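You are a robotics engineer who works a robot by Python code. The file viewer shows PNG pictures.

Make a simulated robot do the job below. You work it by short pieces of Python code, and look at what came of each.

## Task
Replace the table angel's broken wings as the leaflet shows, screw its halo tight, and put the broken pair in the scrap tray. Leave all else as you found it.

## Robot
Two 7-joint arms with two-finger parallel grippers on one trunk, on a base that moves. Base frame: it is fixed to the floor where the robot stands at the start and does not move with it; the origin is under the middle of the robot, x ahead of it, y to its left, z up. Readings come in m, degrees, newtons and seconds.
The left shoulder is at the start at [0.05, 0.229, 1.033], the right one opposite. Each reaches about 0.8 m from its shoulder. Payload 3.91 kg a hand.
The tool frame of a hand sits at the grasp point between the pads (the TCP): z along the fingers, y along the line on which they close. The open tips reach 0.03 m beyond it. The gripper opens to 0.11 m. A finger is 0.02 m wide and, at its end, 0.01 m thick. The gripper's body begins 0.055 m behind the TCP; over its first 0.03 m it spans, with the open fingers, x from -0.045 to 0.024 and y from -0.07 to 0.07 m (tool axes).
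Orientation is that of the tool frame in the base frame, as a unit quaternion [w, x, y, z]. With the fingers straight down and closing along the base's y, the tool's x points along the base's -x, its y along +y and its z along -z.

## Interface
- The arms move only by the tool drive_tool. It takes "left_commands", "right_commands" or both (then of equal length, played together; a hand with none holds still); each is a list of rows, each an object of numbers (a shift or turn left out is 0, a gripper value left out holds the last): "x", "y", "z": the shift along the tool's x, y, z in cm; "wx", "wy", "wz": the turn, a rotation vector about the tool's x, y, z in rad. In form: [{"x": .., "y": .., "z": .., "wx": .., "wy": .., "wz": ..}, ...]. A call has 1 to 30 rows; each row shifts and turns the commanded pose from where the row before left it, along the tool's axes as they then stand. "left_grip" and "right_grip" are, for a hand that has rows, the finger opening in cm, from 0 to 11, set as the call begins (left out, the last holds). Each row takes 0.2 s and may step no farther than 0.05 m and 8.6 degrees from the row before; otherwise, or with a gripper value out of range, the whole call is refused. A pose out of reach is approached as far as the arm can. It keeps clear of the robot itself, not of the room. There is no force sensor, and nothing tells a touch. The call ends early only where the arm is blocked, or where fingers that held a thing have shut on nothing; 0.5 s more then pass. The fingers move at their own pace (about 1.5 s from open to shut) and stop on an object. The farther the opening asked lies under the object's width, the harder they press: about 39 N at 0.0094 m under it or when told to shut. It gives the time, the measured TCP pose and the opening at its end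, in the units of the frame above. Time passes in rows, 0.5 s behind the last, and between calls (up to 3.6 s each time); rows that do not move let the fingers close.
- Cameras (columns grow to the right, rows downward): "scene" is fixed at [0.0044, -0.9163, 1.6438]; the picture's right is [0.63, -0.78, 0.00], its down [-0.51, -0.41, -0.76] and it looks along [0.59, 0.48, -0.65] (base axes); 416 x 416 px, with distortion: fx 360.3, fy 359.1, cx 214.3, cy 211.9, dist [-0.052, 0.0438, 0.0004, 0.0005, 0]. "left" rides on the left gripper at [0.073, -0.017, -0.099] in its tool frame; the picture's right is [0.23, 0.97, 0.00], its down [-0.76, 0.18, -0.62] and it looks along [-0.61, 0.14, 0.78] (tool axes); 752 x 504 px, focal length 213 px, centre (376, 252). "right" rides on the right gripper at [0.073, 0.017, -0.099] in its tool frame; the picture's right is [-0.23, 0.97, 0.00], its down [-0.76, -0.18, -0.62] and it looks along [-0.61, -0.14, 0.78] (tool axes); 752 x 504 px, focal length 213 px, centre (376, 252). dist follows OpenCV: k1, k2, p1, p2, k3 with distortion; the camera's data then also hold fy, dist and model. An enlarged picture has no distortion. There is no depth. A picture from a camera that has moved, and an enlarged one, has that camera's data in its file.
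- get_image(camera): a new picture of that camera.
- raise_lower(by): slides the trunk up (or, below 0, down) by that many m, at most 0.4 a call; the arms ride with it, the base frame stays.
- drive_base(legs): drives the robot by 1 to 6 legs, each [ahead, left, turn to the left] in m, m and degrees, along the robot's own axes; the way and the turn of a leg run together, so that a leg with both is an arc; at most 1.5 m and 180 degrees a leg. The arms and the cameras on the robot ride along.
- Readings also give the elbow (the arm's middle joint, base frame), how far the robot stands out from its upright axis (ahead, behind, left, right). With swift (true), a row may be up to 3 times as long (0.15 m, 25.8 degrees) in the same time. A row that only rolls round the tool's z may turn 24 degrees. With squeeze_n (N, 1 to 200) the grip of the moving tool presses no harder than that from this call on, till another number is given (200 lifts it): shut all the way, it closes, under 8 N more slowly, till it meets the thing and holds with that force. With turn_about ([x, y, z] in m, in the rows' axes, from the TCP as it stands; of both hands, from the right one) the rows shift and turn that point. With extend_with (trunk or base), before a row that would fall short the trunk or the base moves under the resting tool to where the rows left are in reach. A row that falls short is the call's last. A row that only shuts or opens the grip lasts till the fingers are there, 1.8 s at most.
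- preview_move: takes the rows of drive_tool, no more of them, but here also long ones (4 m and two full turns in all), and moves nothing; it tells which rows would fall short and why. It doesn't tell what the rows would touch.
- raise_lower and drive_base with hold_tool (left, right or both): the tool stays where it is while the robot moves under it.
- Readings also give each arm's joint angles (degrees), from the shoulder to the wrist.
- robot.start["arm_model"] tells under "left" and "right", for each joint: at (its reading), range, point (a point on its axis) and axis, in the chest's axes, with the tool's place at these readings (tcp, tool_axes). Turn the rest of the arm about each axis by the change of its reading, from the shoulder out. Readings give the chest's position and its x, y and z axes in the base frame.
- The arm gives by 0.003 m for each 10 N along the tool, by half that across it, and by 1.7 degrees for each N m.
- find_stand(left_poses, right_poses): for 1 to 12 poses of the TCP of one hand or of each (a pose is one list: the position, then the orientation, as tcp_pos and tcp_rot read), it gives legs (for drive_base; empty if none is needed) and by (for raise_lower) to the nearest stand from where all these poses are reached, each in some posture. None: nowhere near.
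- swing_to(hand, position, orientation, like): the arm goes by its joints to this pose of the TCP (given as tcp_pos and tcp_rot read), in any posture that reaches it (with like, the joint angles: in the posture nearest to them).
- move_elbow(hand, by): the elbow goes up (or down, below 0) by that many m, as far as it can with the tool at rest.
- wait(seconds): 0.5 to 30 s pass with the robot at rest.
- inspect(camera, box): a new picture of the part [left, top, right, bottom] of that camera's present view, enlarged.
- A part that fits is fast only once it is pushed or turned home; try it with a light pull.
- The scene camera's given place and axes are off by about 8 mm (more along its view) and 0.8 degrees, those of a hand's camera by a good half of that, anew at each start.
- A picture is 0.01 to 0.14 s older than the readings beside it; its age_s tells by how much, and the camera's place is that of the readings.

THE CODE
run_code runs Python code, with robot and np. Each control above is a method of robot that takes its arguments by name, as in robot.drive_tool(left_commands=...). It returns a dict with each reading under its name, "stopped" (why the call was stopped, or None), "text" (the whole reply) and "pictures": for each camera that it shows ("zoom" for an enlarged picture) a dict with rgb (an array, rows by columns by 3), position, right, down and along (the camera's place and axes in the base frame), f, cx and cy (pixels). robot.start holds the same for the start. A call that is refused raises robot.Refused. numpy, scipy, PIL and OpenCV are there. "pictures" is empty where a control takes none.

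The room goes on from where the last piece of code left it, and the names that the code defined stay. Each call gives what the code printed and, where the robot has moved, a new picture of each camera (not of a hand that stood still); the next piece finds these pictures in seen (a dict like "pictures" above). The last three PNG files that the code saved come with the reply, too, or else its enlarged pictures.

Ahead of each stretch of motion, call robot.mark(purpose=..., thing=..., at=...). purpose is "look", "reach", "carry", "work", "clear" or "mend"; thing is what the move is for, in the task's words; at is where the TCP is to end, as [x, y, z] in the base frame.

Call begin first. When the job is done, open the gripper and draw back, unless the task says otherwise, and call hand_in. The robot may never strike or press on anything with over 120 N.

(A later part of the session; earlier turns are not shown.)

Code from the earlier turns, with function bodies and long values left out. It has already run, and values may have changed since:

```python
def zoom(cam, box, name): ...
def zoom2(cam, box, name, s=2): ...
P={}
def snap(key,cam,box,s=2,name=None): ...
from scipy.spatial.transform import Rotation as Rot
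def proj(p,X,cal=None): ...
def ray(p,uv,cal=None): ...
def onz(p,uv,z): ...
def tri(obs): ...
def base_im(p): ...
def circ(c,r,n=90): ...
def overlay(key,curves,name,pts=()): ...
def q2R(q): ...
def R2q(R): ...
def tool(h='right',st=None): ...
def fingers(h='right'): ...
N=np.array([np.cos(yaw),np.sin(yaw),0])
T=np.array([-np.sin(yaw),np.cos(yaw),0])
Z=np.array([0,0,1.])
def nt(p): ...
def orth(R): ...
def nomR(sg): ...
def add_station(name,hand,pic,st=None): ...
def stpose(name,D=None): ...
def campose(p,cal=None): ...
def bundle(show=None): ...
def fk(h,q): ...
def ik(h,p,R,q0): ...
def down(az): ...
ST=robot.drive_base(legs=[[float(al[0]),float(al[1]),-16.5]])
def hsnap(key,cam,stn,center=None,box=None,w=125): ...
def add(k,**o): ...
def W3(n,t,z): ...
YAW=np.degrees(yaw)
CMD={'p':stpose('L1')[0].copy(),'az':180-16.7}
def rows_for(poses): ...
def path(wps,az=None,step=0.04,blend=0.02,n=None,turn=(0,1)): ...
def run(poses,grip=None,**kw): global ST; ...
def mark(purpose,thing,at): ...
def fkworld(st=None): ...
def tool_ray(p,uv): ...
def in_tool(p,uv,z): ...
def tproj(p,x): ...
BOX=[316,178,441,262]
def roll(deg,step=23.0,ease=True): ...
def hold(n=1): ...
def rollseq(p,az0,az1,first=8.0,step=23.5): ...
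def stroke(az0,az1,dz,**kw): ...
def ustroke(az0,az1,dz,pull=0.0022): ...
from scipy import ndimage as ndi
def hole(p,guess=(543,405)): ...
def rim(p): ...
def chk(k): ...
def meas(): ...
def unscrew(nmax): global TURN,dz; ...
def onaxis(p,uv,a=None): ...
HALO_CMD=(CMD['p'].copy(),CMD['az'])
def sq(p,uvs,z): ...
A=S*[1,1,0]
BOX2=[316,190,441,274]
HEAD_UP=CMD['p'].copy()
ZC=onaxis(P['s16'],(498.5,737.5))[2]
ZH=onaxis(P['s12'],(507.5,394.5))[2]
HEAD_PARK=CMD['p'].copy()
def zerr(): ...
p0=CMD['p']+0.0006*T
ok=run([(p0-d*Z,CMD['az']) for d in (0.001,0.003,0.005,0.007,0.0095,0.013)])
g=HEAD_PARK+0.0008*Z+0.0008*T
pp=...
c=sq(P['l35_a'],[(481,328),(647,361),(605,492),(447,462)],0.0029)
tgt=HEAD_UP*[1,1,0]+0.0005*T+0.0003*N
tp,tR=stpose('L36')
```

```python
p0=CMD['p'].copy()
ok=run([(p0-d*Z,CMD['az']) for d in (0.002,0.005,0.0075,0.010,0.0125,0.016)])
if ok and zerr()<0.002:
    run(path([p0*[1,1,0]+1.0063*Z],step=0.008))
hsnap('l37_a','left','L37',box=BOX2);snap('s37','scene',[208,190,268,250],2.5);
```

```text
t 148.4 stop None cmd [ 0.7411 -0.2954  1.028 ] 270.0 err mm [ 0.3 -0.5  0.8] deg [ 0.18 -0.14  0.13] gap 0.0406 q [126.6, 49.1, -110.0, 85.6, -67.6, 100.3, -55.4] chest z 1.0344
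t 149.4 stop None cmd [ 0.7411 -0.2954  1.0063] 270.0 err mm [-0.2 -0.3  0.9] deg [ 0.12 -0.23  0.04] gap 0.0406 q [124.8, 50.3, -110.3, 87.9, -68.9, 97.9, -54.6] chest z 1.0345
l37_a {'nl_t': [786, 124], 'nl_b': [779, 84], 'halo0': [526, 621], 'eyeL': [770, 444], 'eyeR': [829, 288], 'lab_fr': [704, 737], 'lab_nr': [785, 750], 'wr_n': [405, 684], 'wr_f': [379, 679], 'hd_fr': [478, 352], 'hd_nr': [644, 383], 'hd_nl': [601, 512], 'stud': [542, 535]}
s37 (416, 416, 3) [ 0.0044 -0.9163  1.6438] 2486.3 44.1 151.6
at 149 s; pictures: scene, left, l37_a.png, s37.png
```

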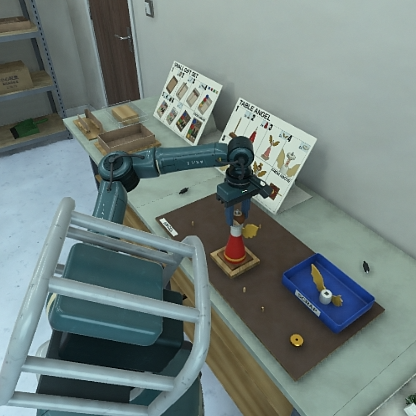

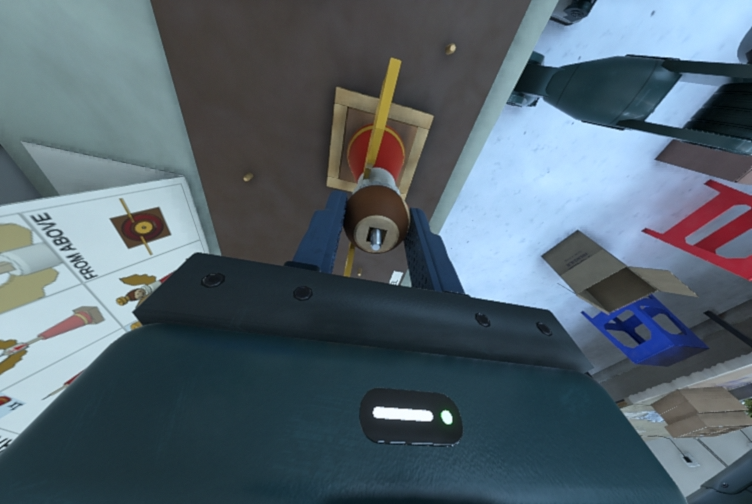

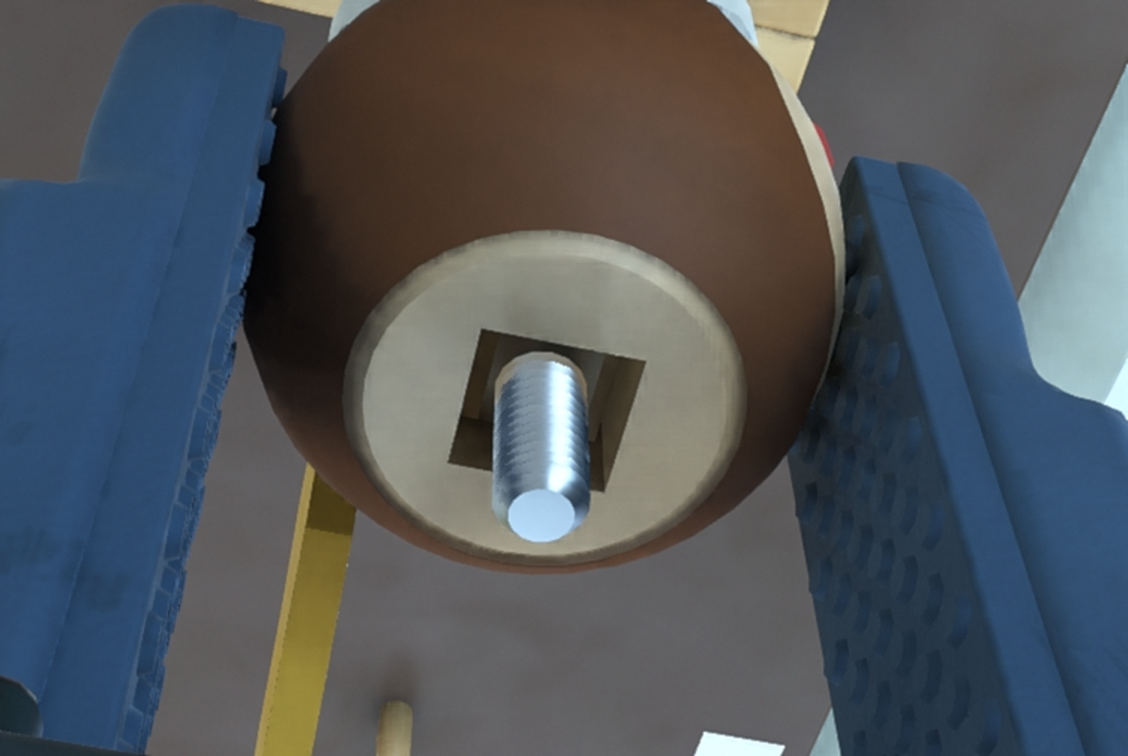

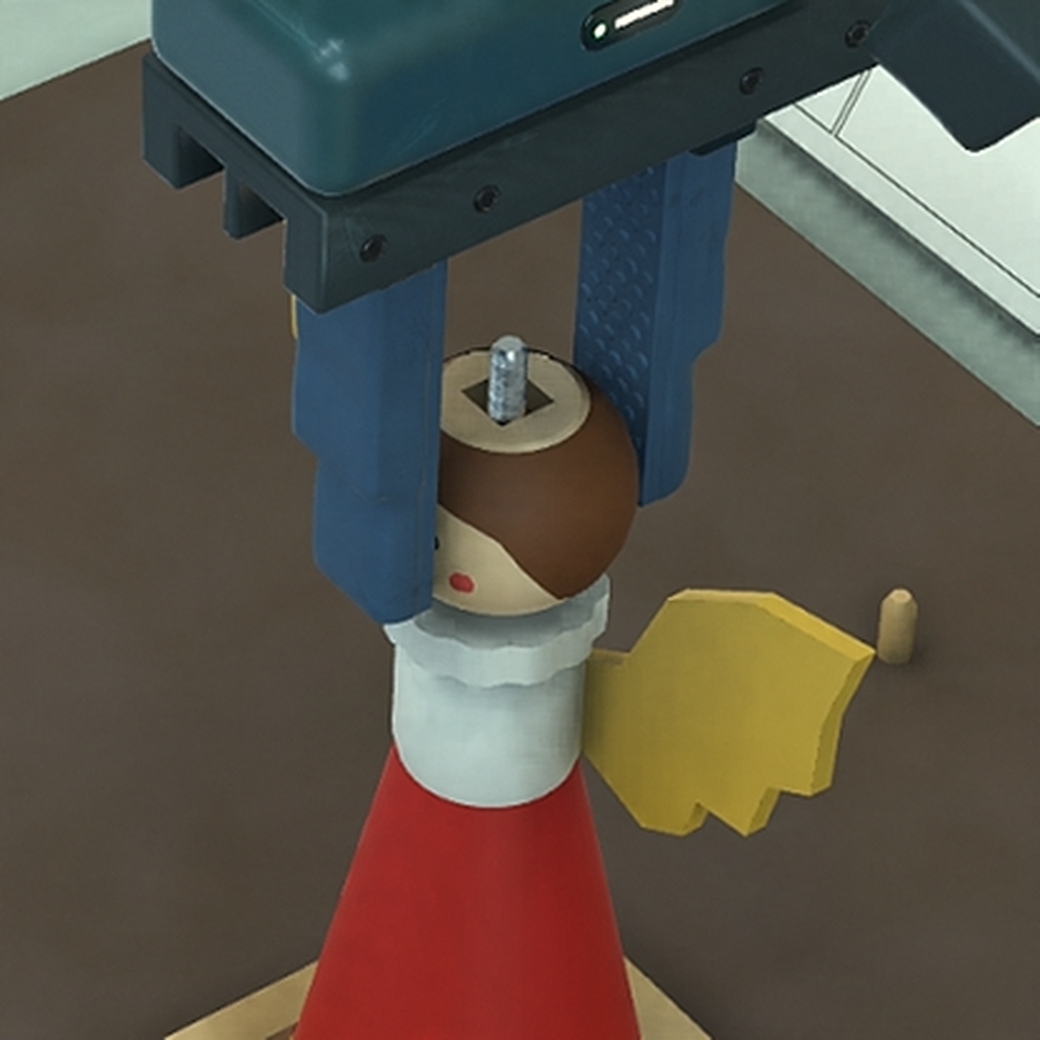

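```python
hp=onz(P['s22b'],(790,805.5),0.8293); print(nt(hp),nt(HALO_CMD[0]))
g=HALO_CMD[0]*[1,1,0]+0.847*Z+0.0008*N+0.0008*T
mark('reach',"the angel's halo",g)
pp=path([CMD['p']*[1,1,0]+1.07*Z,W3(0.715,-0.46,1.06),g+0.09*Z,g+0.008*Z],az=HALO_CMD[1],blend=0.06,step=0.04,turn=(0.22,0.95))+[(g+0.003*Z,HALO_CMD[1]),(g,HALO_CMD[1])]
print(len(pp),[round(p[0][2],3) for p in pp[:7]])
run(hold()+pp,grip=5.6)
p=hsnap('l38_a','left','L38',box=BOX);h,a,b=hole(p);print(h,a,b,in_tool(p,h,0.0178)*1000)
```

```text
[ 0.6986 -0.6061  0.8293] [ 0.6984 -0.606   0.8455]
23 [np.float64(1.014), np.float64(1.026), np.float64(1.041), np.float64(1.059), np.float64(1.068), np.float64(1.067), np.float64(1.065)]
t 154.8 stop None cmd [ 0.6992 -0.6052  0.847 ] 400.0 err mm [ 0.9  0.6 -0.1] deg [-0.16  0.05 -0.02] gap 0.0559 q [122.2, 1.3, -129.9, 90.5, -51.0, 57.3, 105.5] chest z 1.0344
l38_a {}
[545.638  415.3744] 80.23350524902344 93.32567596435547 [-1.1431  0.344  17.8   ]
at 155 s; pictures: scene, left, l38_a.png
```

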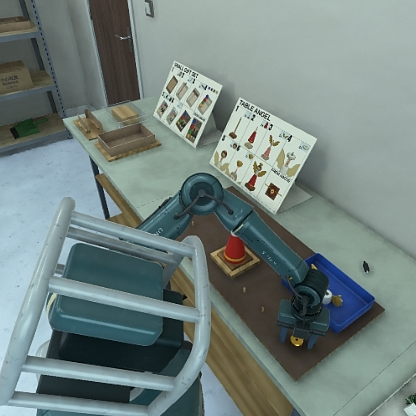

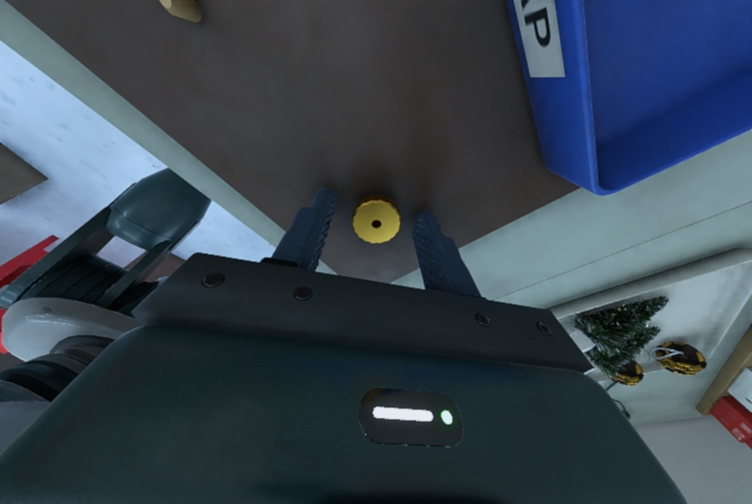

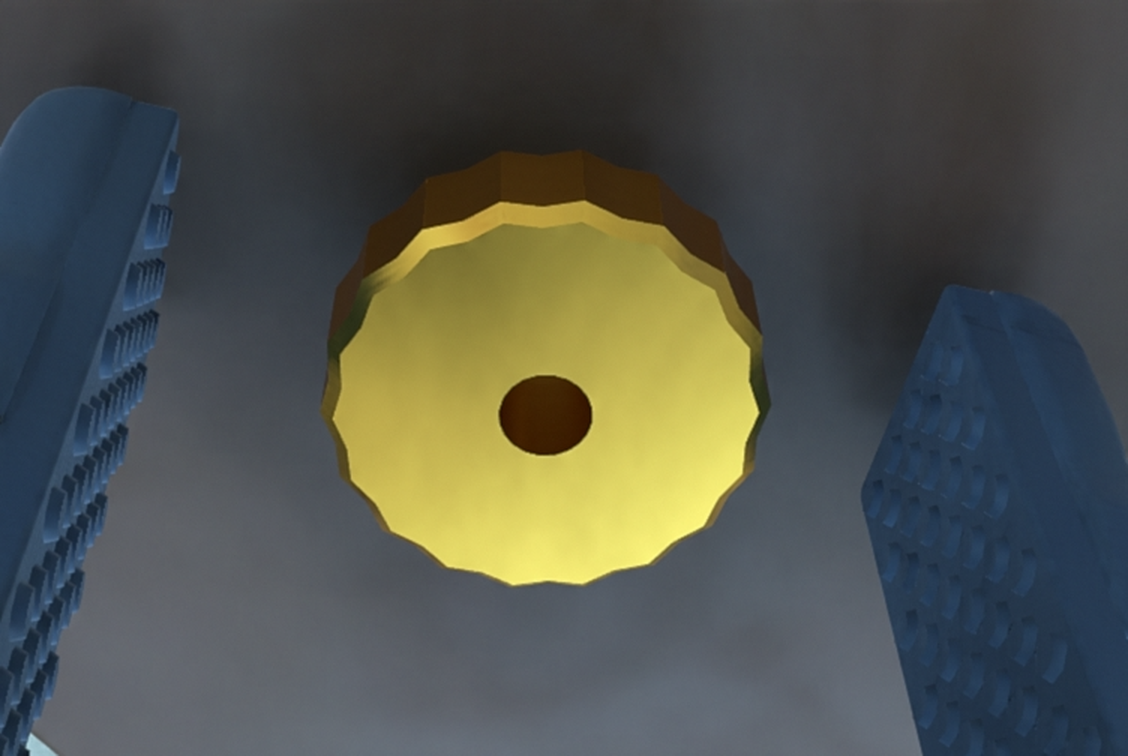

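```python
p1=CMD['p']+down(CMD['az'])@np.array([-0.0007,0.0002,0])
run([(p1,CMD['az'])]*4,grip=0.0)
p=robot.inspect(camera='left',box=BOX)['pictures']['zoom'];print(hole(p))
if abs(ST['left_finger_gap']-0.0304)<0.001:
    mark('carry',"the angel's halo",A+1.044*Z)
    tgt=W3(0.7407,-0.2955,0)
    pp=path([CMD['p']+0.12*Z,W3(0.715,-0.46,1.08),tgt+1.085*Z,tgt+1.062*Z],az=YAW+495,blend=0.06,step=0.038,turn=(0.1,0.9))+[(tgt+z*Z,YAW+495) for z in (1.057,1.054)]
    run(pp)
    p=hsnap('l39_a','left','L39',box=[316,150,441,234]);snap('s39','scene',[208,190,268,250],2.5)
    tp,tR=stpose('L39'); overlay('l39_a',[circ([0,0,1.054-ZH],0.0130)@tR.T+tp,circ([0,0,0.0174],0.0033)@tR.T+tp],'l39_a.png')
    overlay('s39',[circ(A+(1.054-0.0174-0.001)*Z,0.0158),circ(A+ZH*Z,0.013)],'s39.png')
```

```text
t 156.4 stop None cmd [ 0.6988 -0.6058  0.847 ] 400.0 err mm [-1.   0.1 -1.1] deg [-0.1  -0.05 -0.02] gap 0.0305 q [122.4, 1.3, -129.9, 90.8, -51.0, 57.2, 105.7] chest z 1.0344
(array([542.5031, 412.9153]), 80.43482208251953, 93.15328216552734)
t 160.9 stop None cmd [ 0.7407 -0.2955  1.054 ] 495.0 err mm [0.5 0.9 0.1] deg [ 0.33 -0.08  0.06] gap 0.0305 q [142.4, 41.6, -132.4, 82.6, -54.1, 93.1, 162.6] chest z 1.0333
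l39_a {'fr_t': [437, 415], 'fl_t': [996, 82], 'halo0': [555, 572], 'eyeL': [493, 155], 'eyeR': [358, 242], 'hd_fr': [519, 546], 'hd_nr': [448, 452], 'hd_nl': [558, 385], 'stud': [541, 524]}
s39 (416, 416, 3) [ 0.0044 -0.9163  1.6438] 2486.3 44.1 151.6
at 161 s; pictures: scene, left, l39_a.png, s39.png
```

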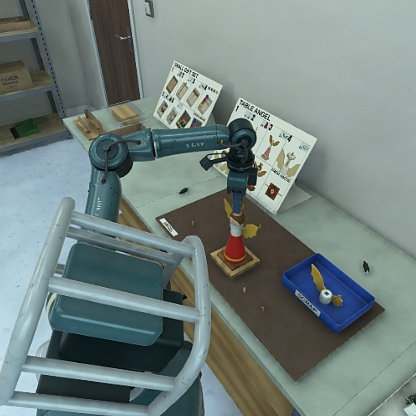

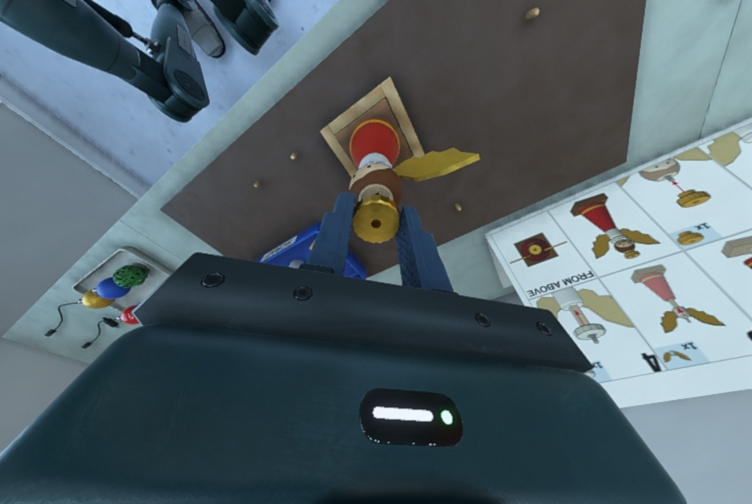

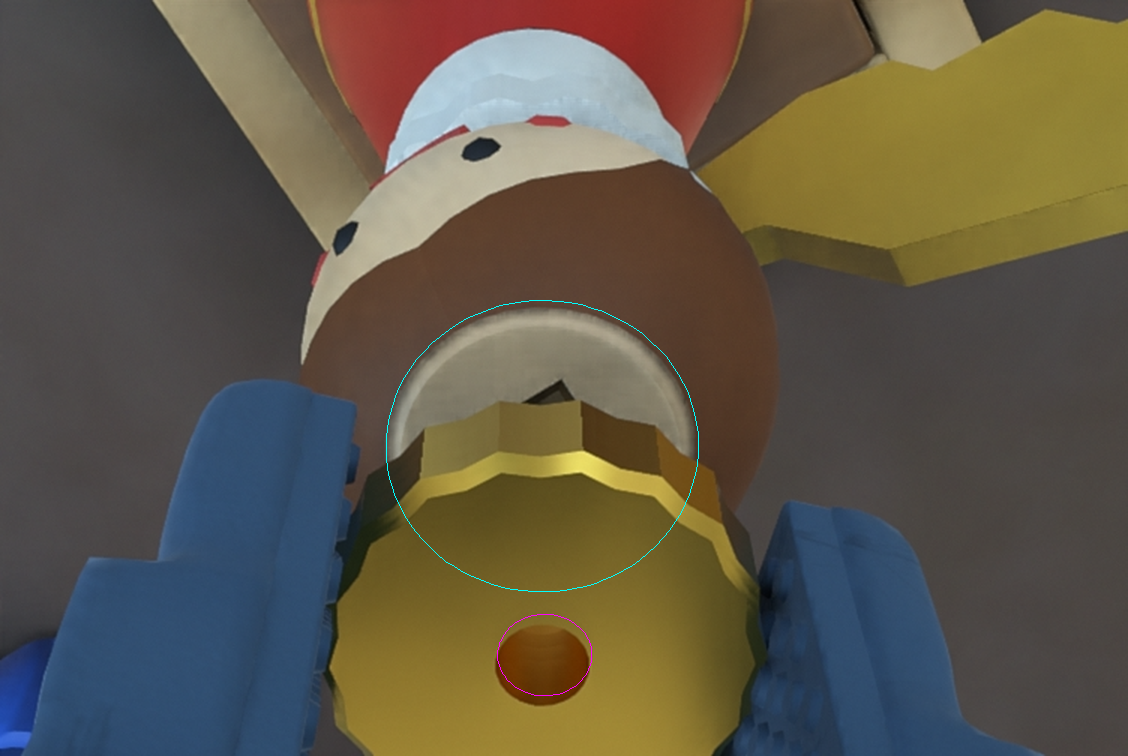

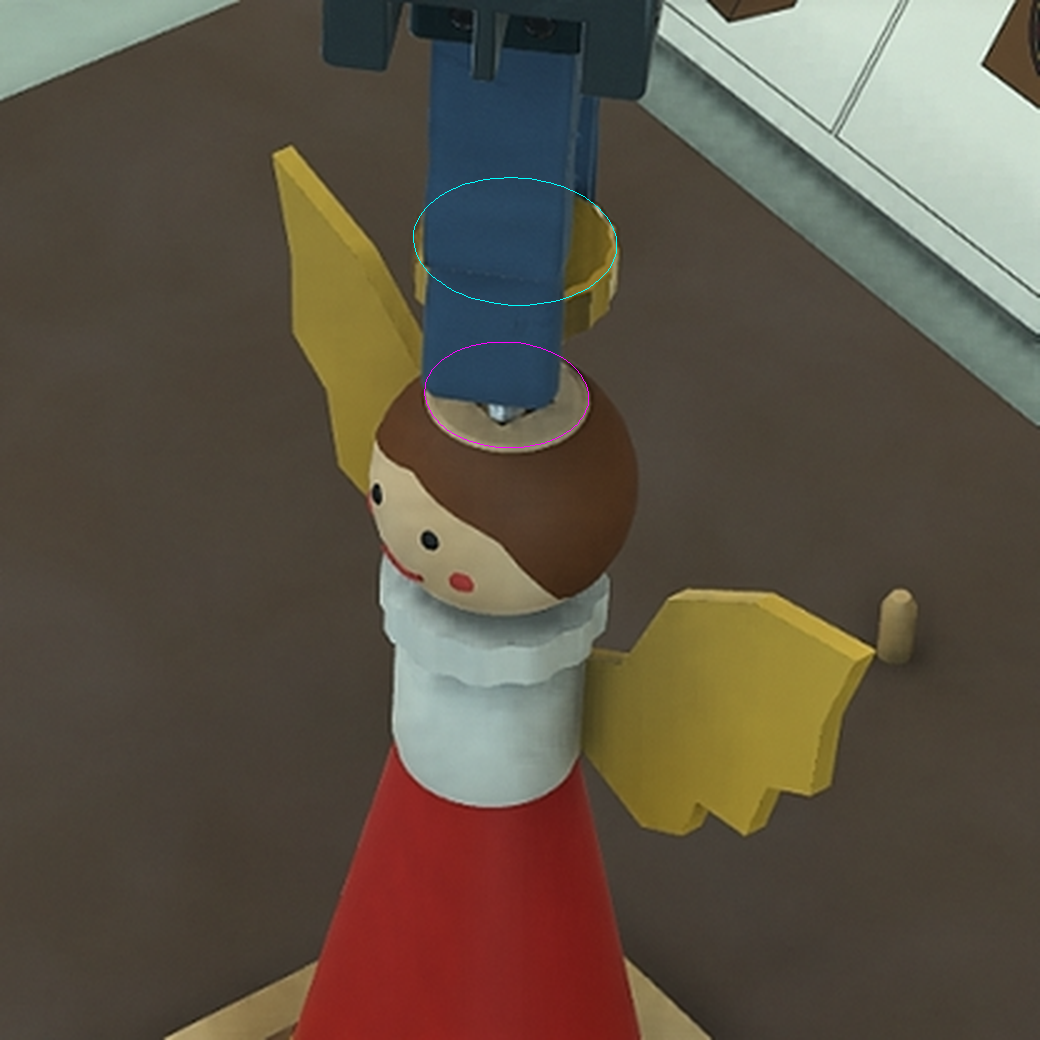

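```python
p0=CMD['p']*[1,1,0]+down(CMD['az'])@np.array([0.0002,0,0])
run([(p0+z*Z,CMD['az']) for z in (1.052,1.050,1.048,1.046,1.044,1.0428,1.0418)])
chk(40)
```

```text
t 162.5 stop None cmd [ 0.7406 -0.2954  1.0418] 495.0 err mm [-0.2 -0.3  1.9] deg [ 0.33 -0.08 -0.04] gap 0.0305 q [141.7, 42.2, -132.6, 84.0, -54.7, 91.8, 163.2] chest z 1.0333
l40_a {'fr_t': [441, 186], 'halo0': [570, 387], 'eyeR': [360, 33], 'hd_fr': [530, 352], 'hd_nr': [455, 255], 'hd_nl': [572, 186], 'stud': [554, 334]}
[542.548  413.2204] 80.4 93.2 109.92 norm -301.42
s40 (416, 416, 3) [ 0.0044 -0.9163  1.6438] 2486.3 44.1 151.6
at 163 s; pictures: scene, left, l40_a.png, s40.png
```

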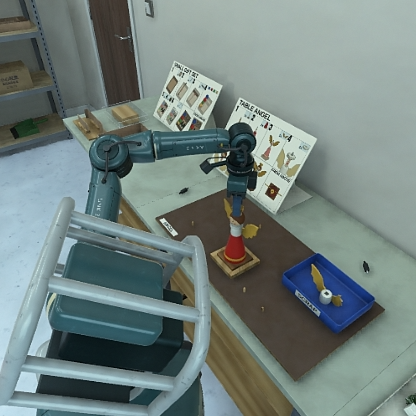

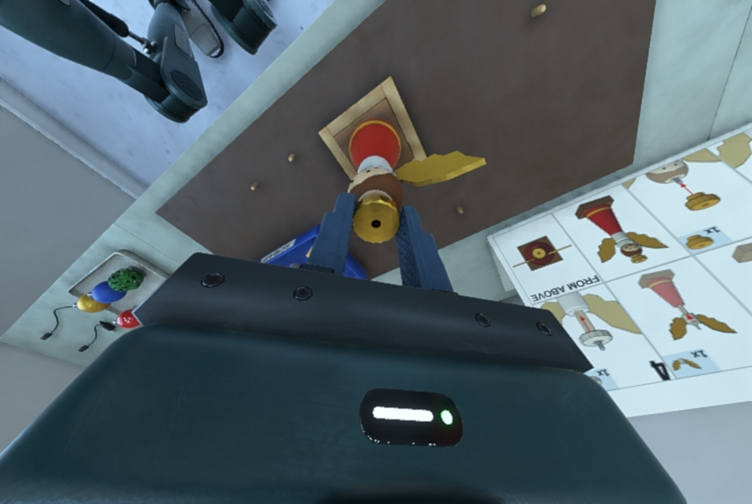

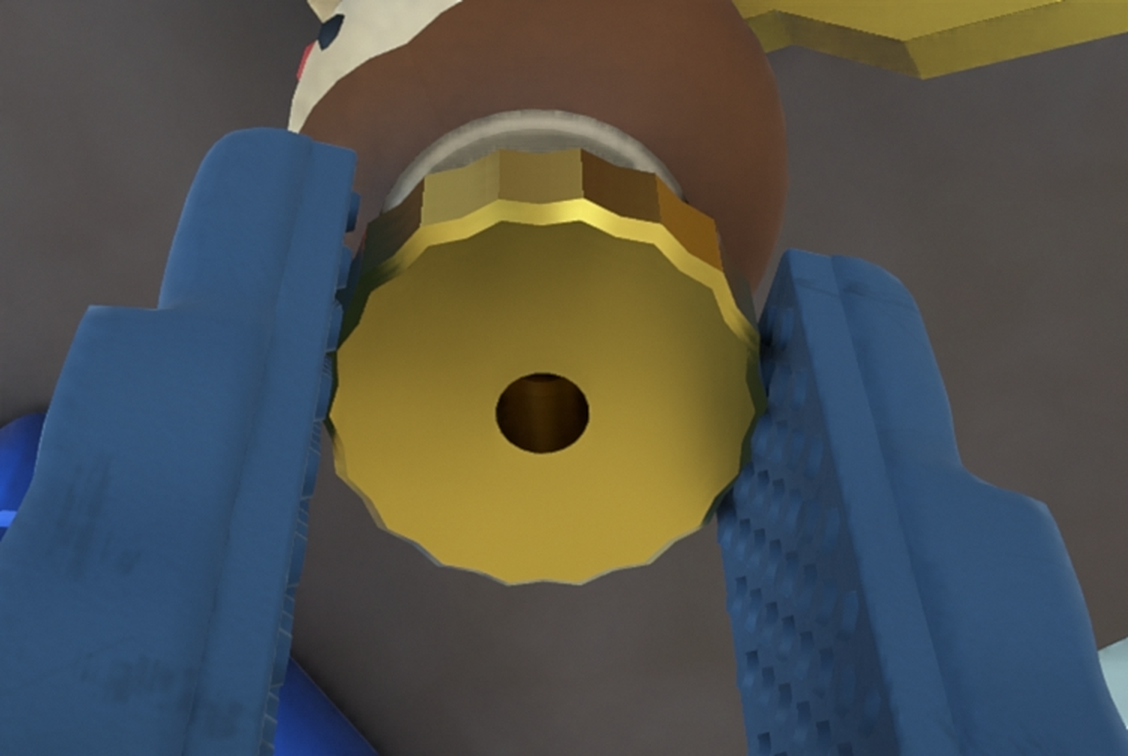

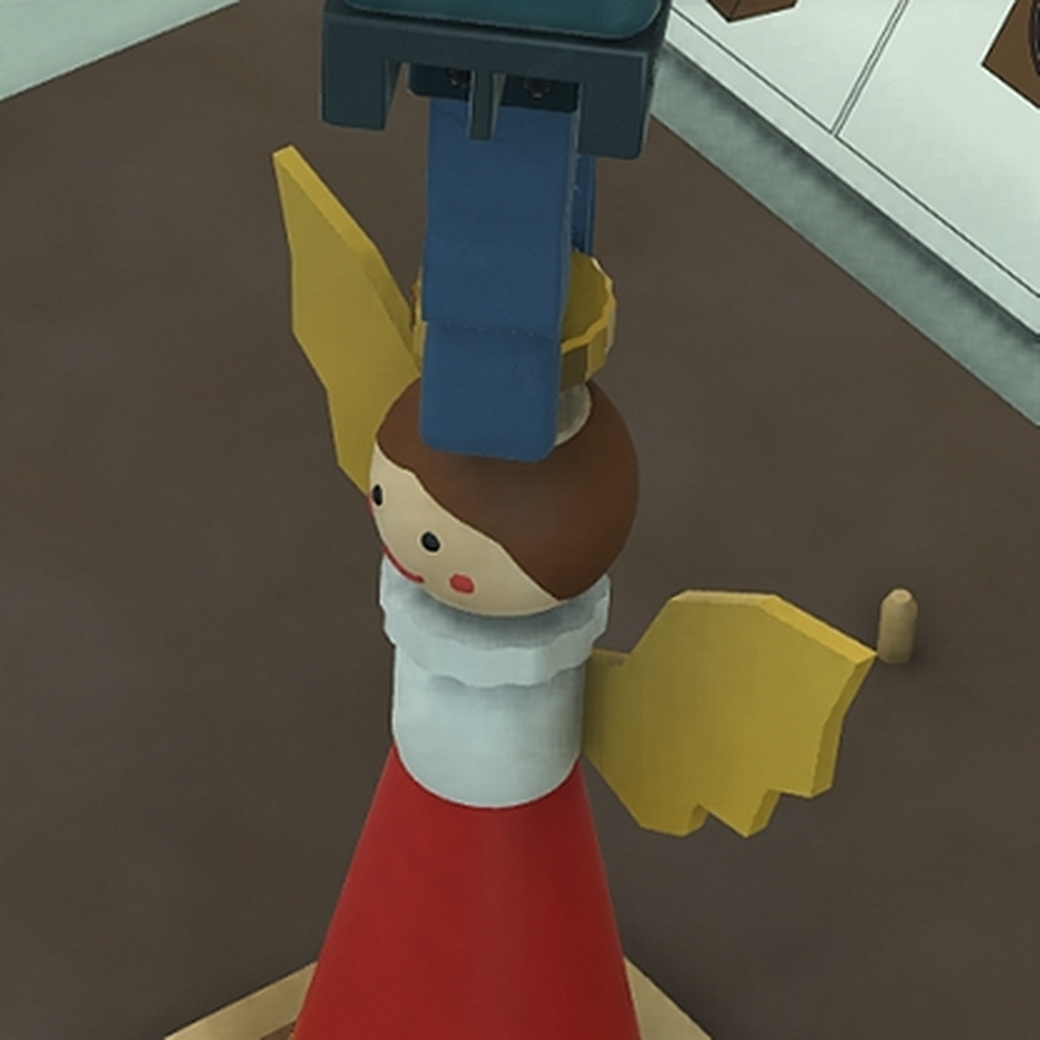

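```python
mark('work',"the angel's halo",A+1.040*Z)
p0=CMD['p'].copy(); a0=CMD['az']
pp=[(p0-0.0001*i*Z,a0-8*i) for i in range(1,5)]
pp+=rollseq(pp[-1][0],pp[-1][1],YAW+165,first=14,step=21)
run(pp); TIGHT=330
chk(41)
```

```text
t 166.9 stop None cmd [ 0.7406 -0.2954  1.0414] 165.0 err mm [-1.6  0.9  1. ] deg [ 0.12 -0.23 -0.14] gap 0.0303 q [118.0, 49.8, -94.9, 84.1, -73.5, 108.1, -158.8] chest z 1.0332
l41_a {'fr_t': [231, 86], 'fl_t': [870, 66], 'halo0': [553, 408], 'peg3': [906, 568], 'hd_fr': [478, 344], 'hd_nr': [466, 225], 'hd_nl': [604, 219], 'stud': [542, 348]}
[542.4492 413.3711] 80.1 93.1 112.02 norm -299.44
s41 (416, 416, 3) [ 0.0044 -0.9163  1.6438] 2486.3 44.1 151.6
at 167 s; pictures: scene, left, l41_a.png, s41.png
```

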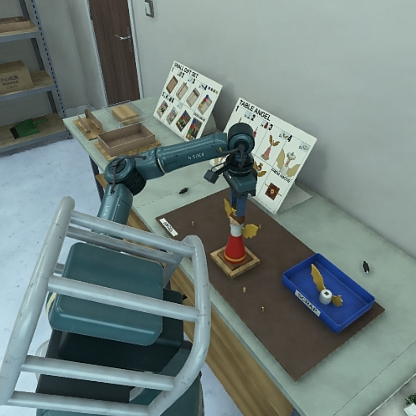

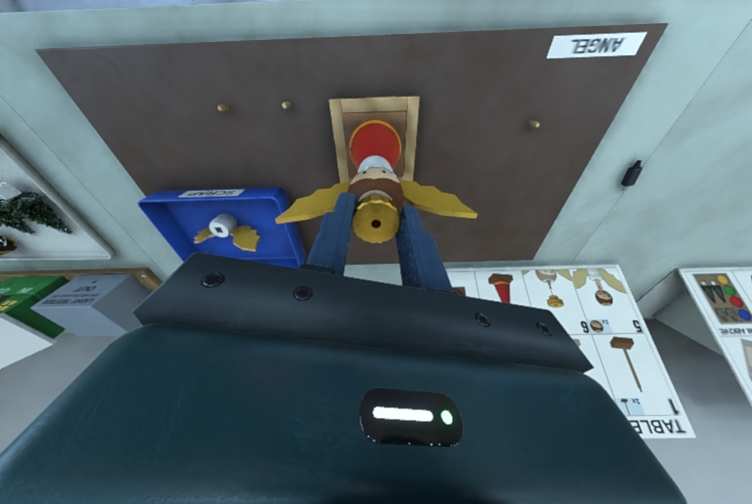

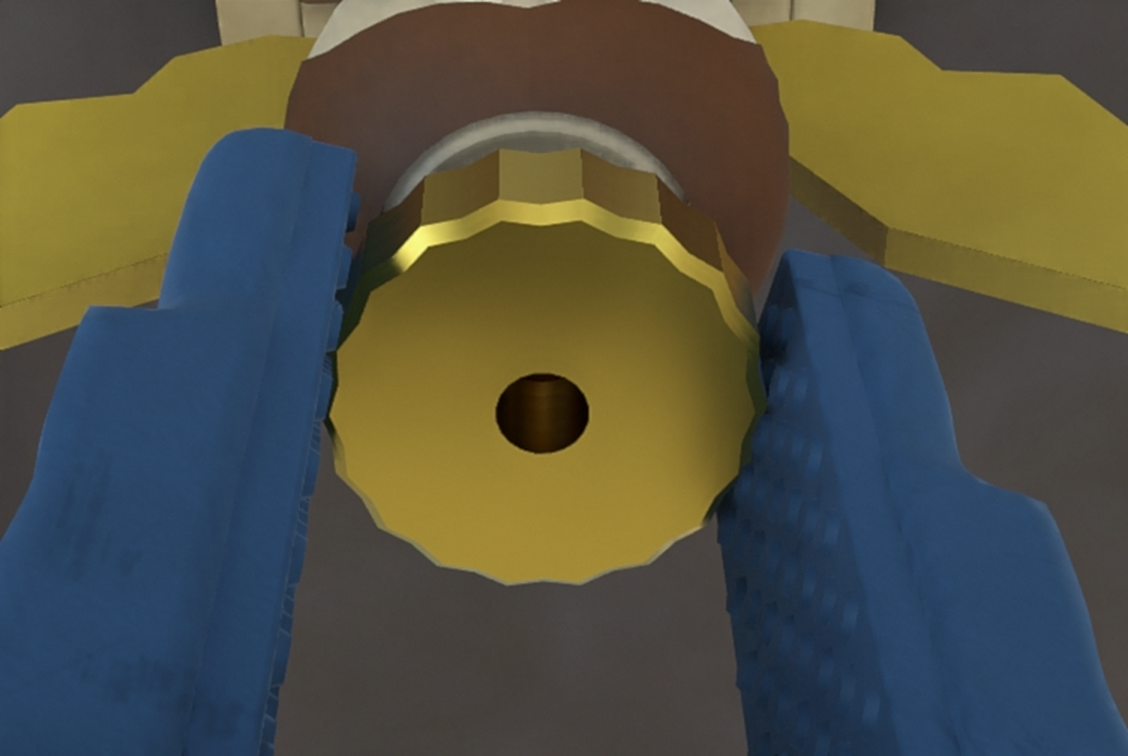

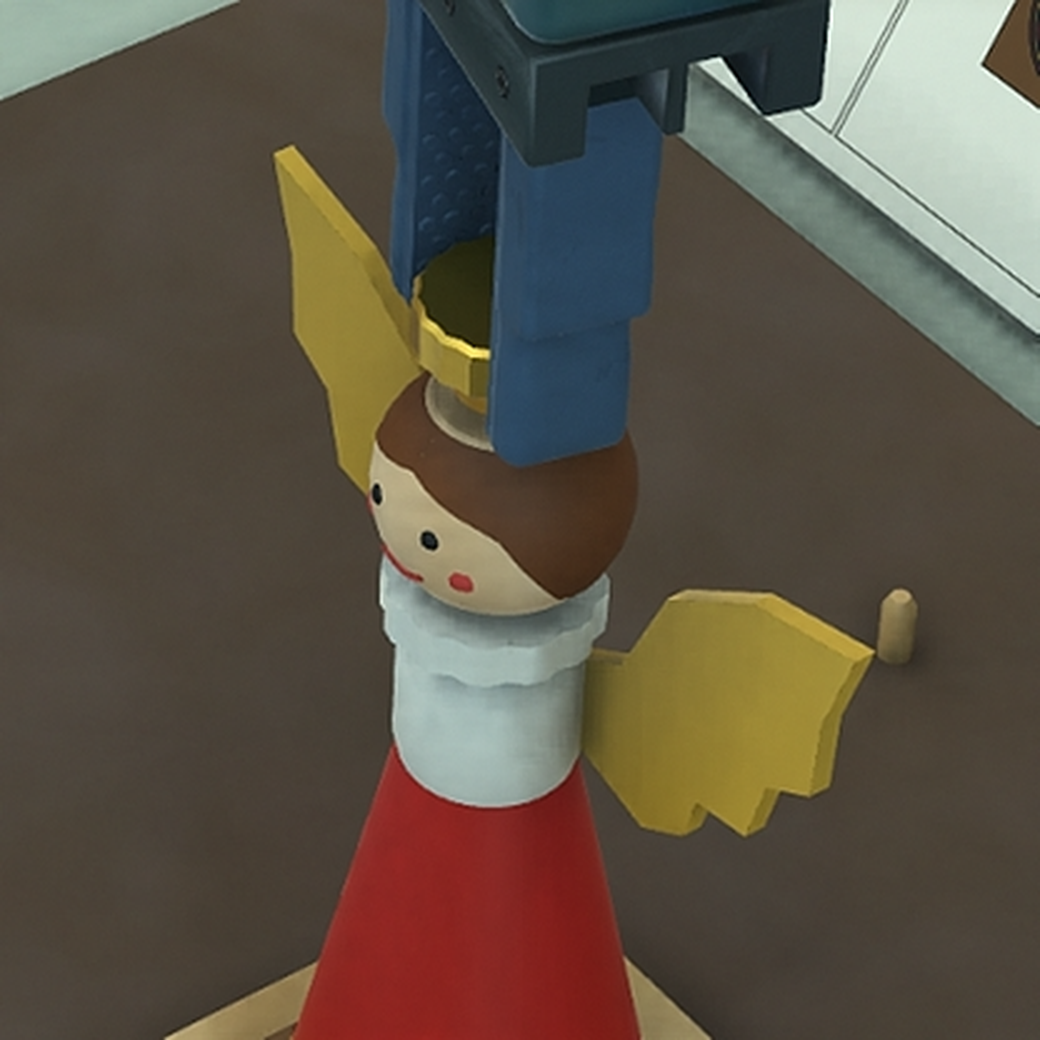

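```python
def meas():
    p=robot.inspect(camera='left',box=BOX)['pictures']['zoom']; h,a,b=hole(p,(543,412)); h,a,b=hole(p,h); r=rim(p); return h,r-h[1]+(h[1]-406)*0.26
def screw(az1=165,step=23.5,feed=0.0006,shift=np.zeros(3)):
    global TIGHT
    ok=run(hold()+rollseq(CMD['p']+shift,CMD['az'],YAW+495),grip=4.2)
    print('open',meas())
    ok=ok and run(hold(2)+rollseq(CMD['p']-feed*Z,YAW+495,YAW+az1,step=step),grip=0.0)
    TIGHT+=495-az1; print('turns',TIGHT/360,meas()); return ok
screw(shift=0.0002*N); chk(42)
```

```text
t 170.9 stop None cmd [ 0.7408 -0.2954  1.0414] 495.0 err mm [0.1 0.5 0.7] deg [-0.06 -0.22 -0.04] gap 0.0427 q [140.9, 42.9, -131.5, 84.1, -55.5, 91.9, 163.6] chest z 1.0323
open (array([545.6408, 413.9913]), np.float64(-300.05799317821413))
t 175.3 stop None cmd [ 0.7408 -0.2954  1.0408] 165.0 err mm [-0.   1.4 -0.7] deg [ 0.   -0.11 -0.03] gap 0.0304 q [119.1, 49.6, -96.7, 84.0, -72.8, 107.3, -159.0] chest z 1.0318
turns 1.8333333333333333 (array([544.8629, 413.1982]), np.float64(-297.5424272069918))
l42_a {'fr_t': [226, 87], 'fl_t': [872, 68], 'halo0': [550, 413], 'peg3': [906, 574], 'hd_fr': [474, 348], 'hd_nr': [462, 227], 'hd_nl': [603, 222], 'stud': [540, 352]}
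[544.872  413.1613] 81.1 93.9 113.77 norm -297.53
s42 (416, 416, 3) [ 0.0044 -0.9163  1.6438] 2486.3 44.1 151.6
at 175 s; pictures: scene, l42_a.png, s42.png
```

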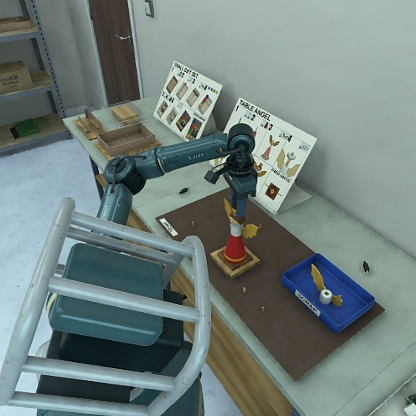

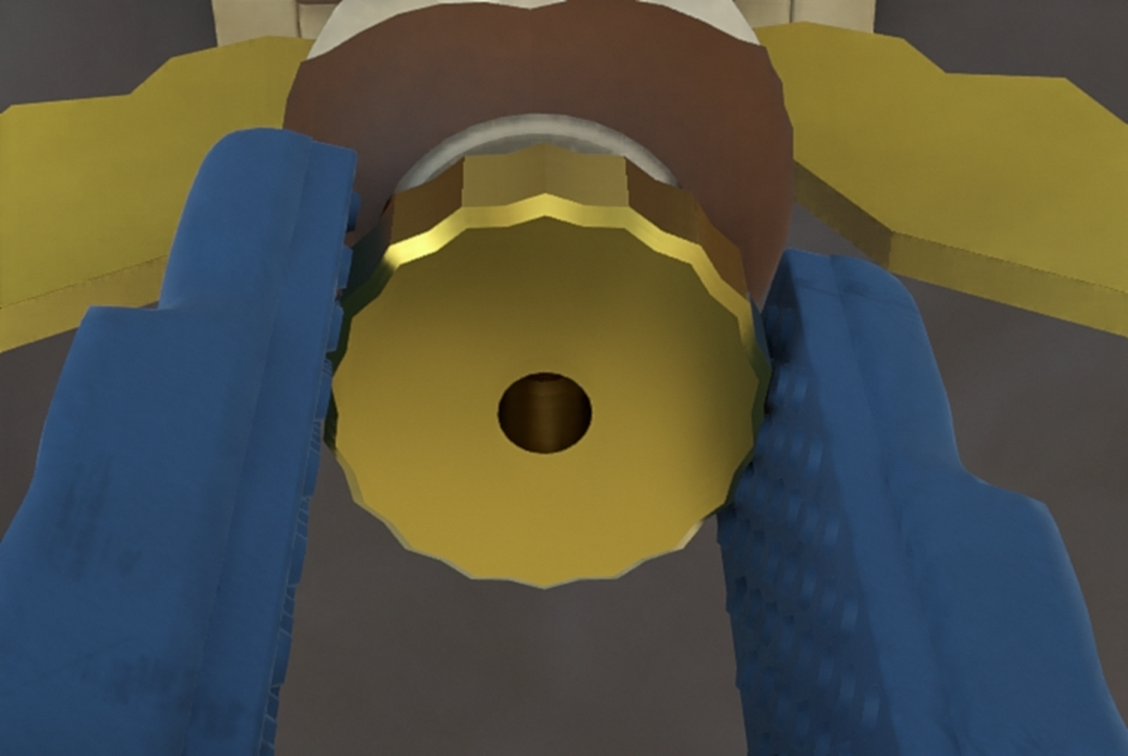

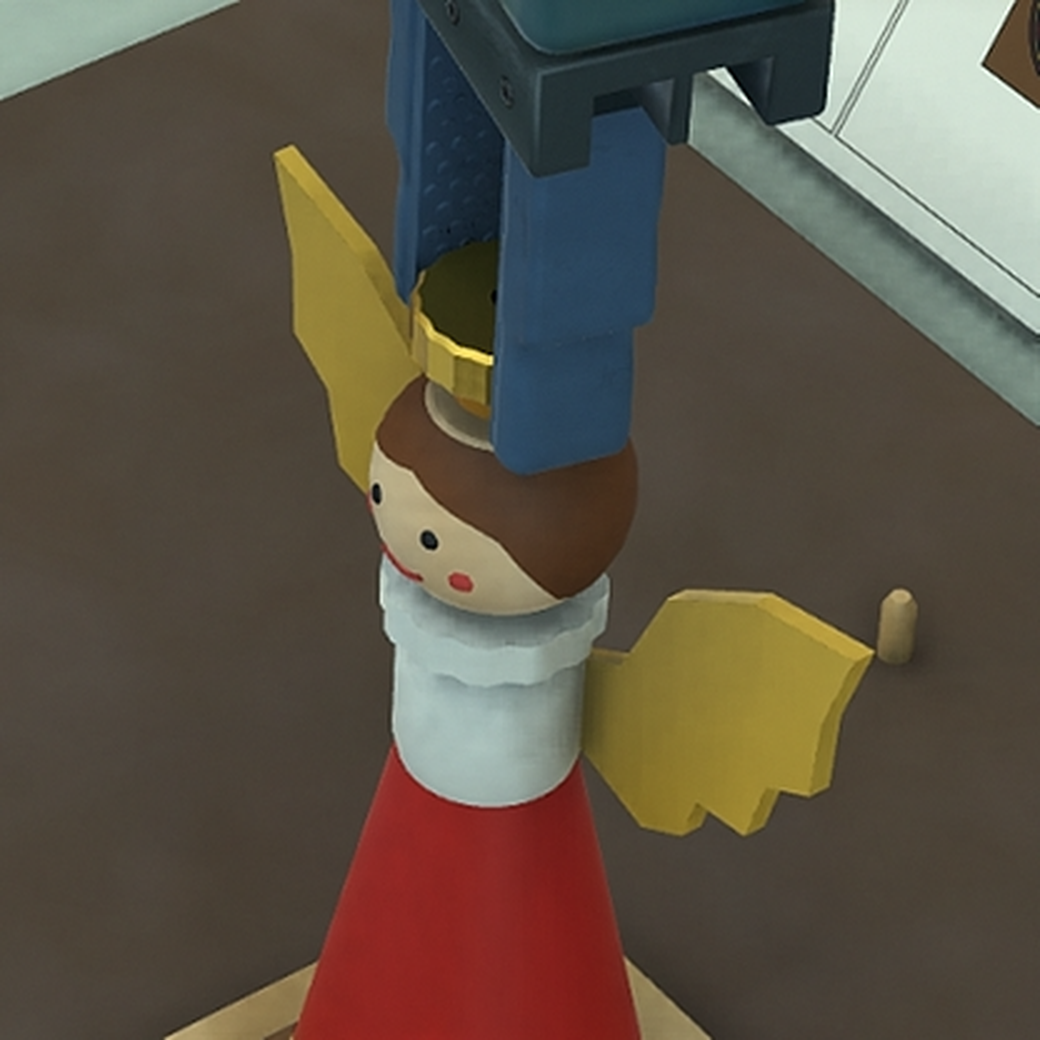

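```python
screw(shift=0.0002*Z) and screw(); chk(43)
```

```text
t 179.3 stop None cmd [ 0.7408 -0.2954  1.041 ] 495.0 err mm [ 0.8  0.6 -1.2] deg [ 0.08 -0.14  0.21] gap 0.0425 q [141.1, 42.7, -131.9, 84.1, -55.3, 91.8, 163.6] chest z 1.0325
open (array([544.56  , 414.2219]), np.float64(-292.46899570649555))
t 183.8 stop None cmd [ 0.7408 -0.2954  1.0404] 165.0 err mm [ 0.6  0.8 -0.2] deg [ 0.12 -0.11 -0.03] gap 0.0305 q [118.1, 49.7, -95.3, 84.0, -73.4, 107.9, -158.7] chest z 1.0318
turns 2.75 (array([544.0505, 411.339 ]), np.float64(-291.30688279232703))
t 188.0 stop None cmd [ 0.7408 -0.2954  1.0404] 495.0 err mm [-1.4  1.2  0.5] deg [0.   0.   0.37] gap 0.0417 q [140.8, 42.9, -131.4, 84.1, -55.4, 92.0, 163.9] chest z 1.0326
open (array([552.2731, 407.7784]), np.float64(-288.0741743904325))
t 192.3 stop None cmd [ 0.7408 -0.2954  1.0398] 165.0 err mm [ 0.6 -0.   1.3] deg [-0.11 -0.12 -0.14] gap 0.0306 q [118.2, 49.8, -95.5, 84.0, -73.1, 107.6, -159.1] chest z 1.0322
turns 3.6666666666666665 (array([544.1003, 404.4095]), np.float64(-289.7213507589824))
l43_a {'fr_t': [235, 83], 'fl_t': [880, 64], 'halo0': [560, 403], 'peg3': [915, 570], 'hd_fr': [484, 340], 'hd_nr': [472, 218], 'hd_nl': [613, 213], 'stud': [549, 342]}
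[544.0849 404.4237] 75.7 95.4 115.09 norm -289.74
s43 (416, 416, 3) [ 0.0044 -0.9163  1.6438] 2486.3 44.1 151.6
at 192 s; pictures: scene, l43_a.png, s43.png
```

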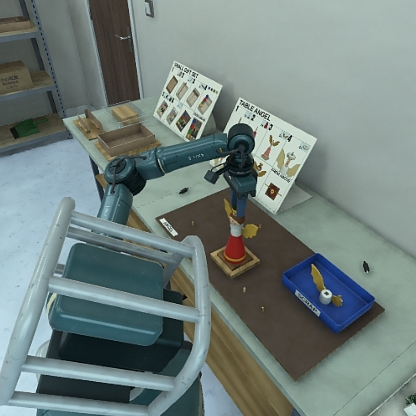

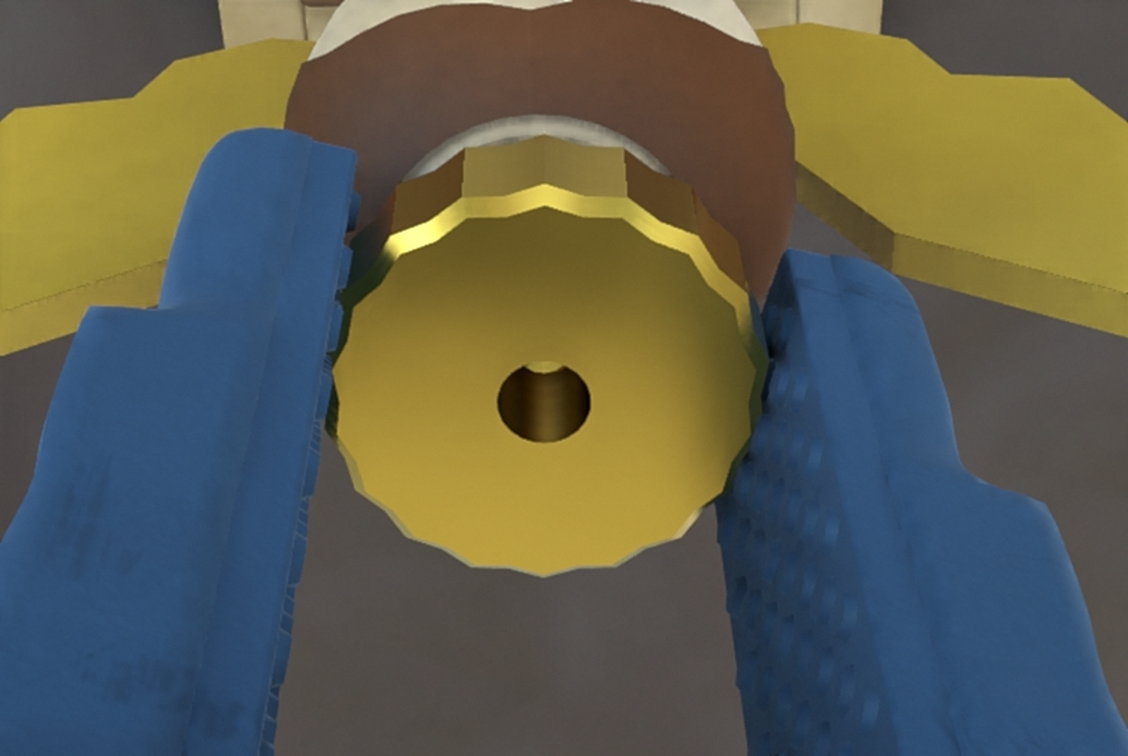

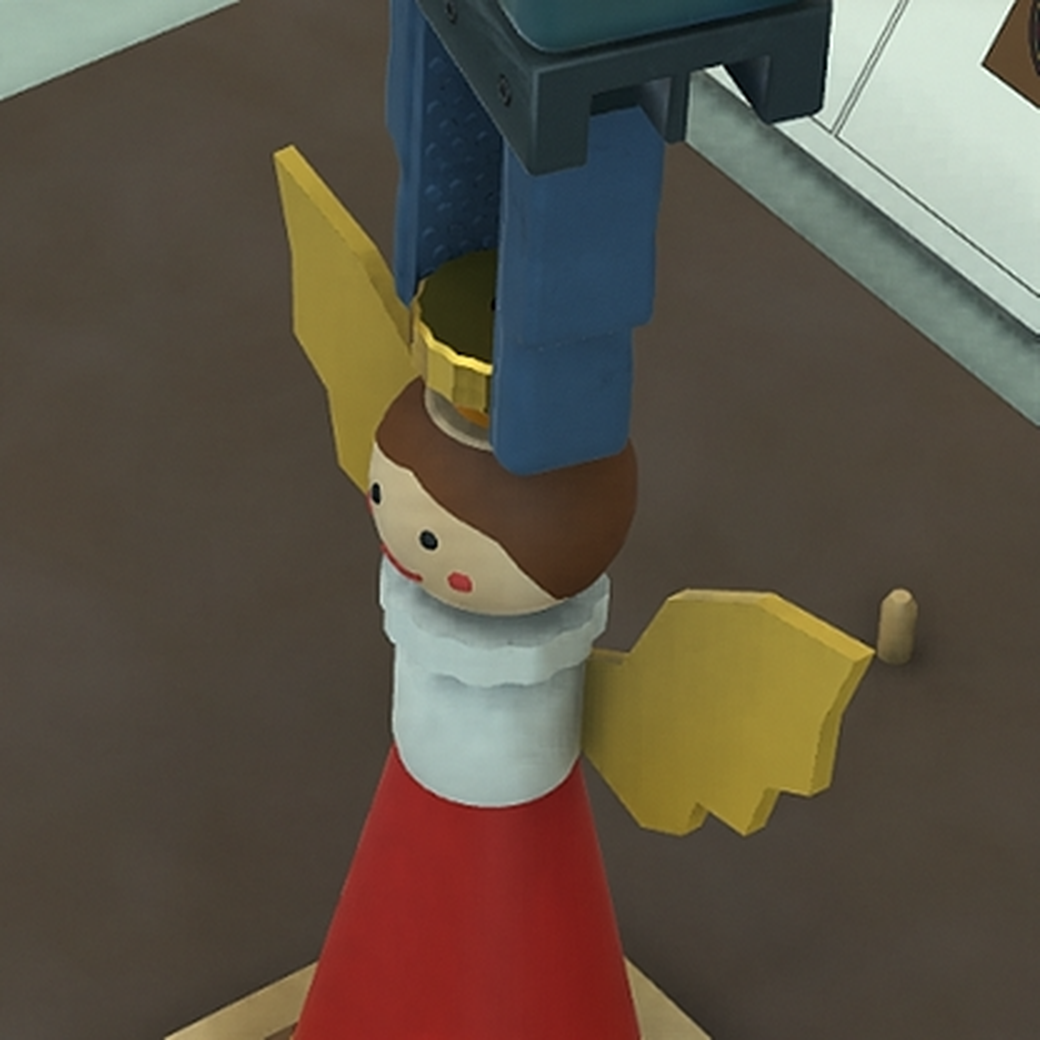

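```python
def studgap(p):
    h,_,_=hole(p); h,_,_=hole(p,h); u=int(h[0]/1.5); v=int(h[1]/1.5)
    g=p['rgb'].astype(float)[...,1]; col=g[v-26:v+34,u-3:u+4].mean(1); d=ndi.gaussian_filter1d(col,0.8,order=1)
    def pk(d,lo,hi):
        i=lo+np.argmax(d[lo:hi]); return i+0.5*(d[i-1]-d[i+1])/(d[i-1]-2*d[i]+d[i+1])
    return (pk(d,40,58)-pk(-d,2,22))*1.5
def phase(p):
    """angle of the halo's flutes in the tool frame (mod 22.5 deg)"""
    h,_,_=hole(p); h,_,_=hole(p,h); q=P['l43_a']; c=in_tool(q,h-[0,2.5],0.0175)
    t=np.radians(np.arange(-56.25,56.25,0.25)); g=p['rgb'].astype(float).mean(2)
    uv=tproj(q,c+np.stack([0.0158*np.cos(t),0.0158*np.sin(t),0*t+0.0055],1))/1.5
    v=np.abs(ndi.gaussian_filter1d(ndi.map_coordinates(g,[uv[:,1]-.5,uv[:,0]-.5],order=1),2,order=1))**2
    return np.degrees(np.angle(np.sum(v*np.exp(16j*t))))/16
for k in ['l3_a','l4_a','l5_a','l43_a']: print(k,studgap(P[k]),phase(P[k]))
```

```text
l3_a 66.763929876587 -0.04950631562950602
l4_a 67.7646292646491 -0.8438409890136988
l5_a 73.03234438158883 2.3990435792842413
l43_a 69.8303419594246 9.067961334742185
at 192 s; pictures: none, as the robot has not moved
```

```python
def yawerr():
    p,R=tool('left'); return np.degrees(Rot.from_matrix(R@down(CMD['az']).T).as_rotvec())[2]
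def look():
    p=robot.inspect(camera='left',box=BOX)['pictures']['zoom']; return round(studgap(p),2),round(phase(p),2)
run(hold()+rollseq(CMD['p'],CMD['az'],YAW+411),grip=4.2); print(look())
a0=CMD['az']; p0=CMD['p']-0.0004*Z
run(hold(2)+[(p0,a0-a) for a in (8,28,50,72,94,112,124,132,138,143,147)],grip=0.0,squeeze_n=22); print(look(),yawerr())
ph0=look()[1]
for i in range(4):
    if yawerr()>0.55 or abs((look()[1]-ph0+11.25)%22.5-11.25)>2.5: break
    a=CMD['az']; run([(p0,a-x) for x in (3,6,9,12,15)]); print(a0-CMD['az'],look(),yawerr())
hsnap('l44_a','left','L44',box=BOX);snap('s44','scene',[208,190,268,250],2.5);snap('s44b','scene',[205,225,265,285],2.5);
```

```text
t 195.6 stop None cmd [ 0.7408 -0.2954  1.0398] 411.0 err mm [ 0.4 -0.3  1. ] deg [0.03 0.16 0.21] gap 0.0426 q [134.0, 46.2, -120.0, 84.0, -61.8, 97.3, 83.0] chest z 1.032
(np.float64(69.91), np.float64(-3.5))
t 199.2 stop None cmd [ 0.7408 -0.2954  1.0394] 264.0 err mm [0.3 0.2 1.3] deg [-0.15 -0.18  0.53] gap 0.0302 q [124.2, 49.2, -104.5, 84.3, -69.3, 103.7, -60.6] chest z 1.0325
(np.float64(67.74), np.float64(-10.74)) 0.5340787119842554
t 200.5 stop None cmd [ 0.7408 -0.2954  1.0394] 249.0 err mm [ 0.4 -0.2 -0.2] deg [-0.01 -0.16  0.37] gap 0.0307 q [122.9, 49.3, -102.6, 84.3, -70.2, 104.5, -75.4] chest z 1.0324
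162.0 (np.float64(67.84), np.float64(0.2)) 0.37274953303505054
l44_a {'nl_t': [901, 36], 'fl_t': [259, 116], 'nl_b': [889, 4], 'halo0': [533, 414], 'eyeL': [777, 252], 'eyeR': [769, 98], 'lab_fr': [1039, 648], 'lab_nr': [1123, 639], 'wr_n': [700, 650], 'wr_f': [676, 652], 'hd_fr': [464, 231], 'hd_nr': [603, 212], 'hd_nl': [617, 335], 'stud': [543, 352]}
s44 (416, 416, 3) [ 0.0044 -0.9163  1.6438] 2486.3 44.1 151.6
s44b (416, 416, 3) [ 0.0044 -0.9163  1.6438] 2482.9 64.9 -90.6
at 200 s; pictures: scene, left, l44_a.png, s44.png, s44b.png
```

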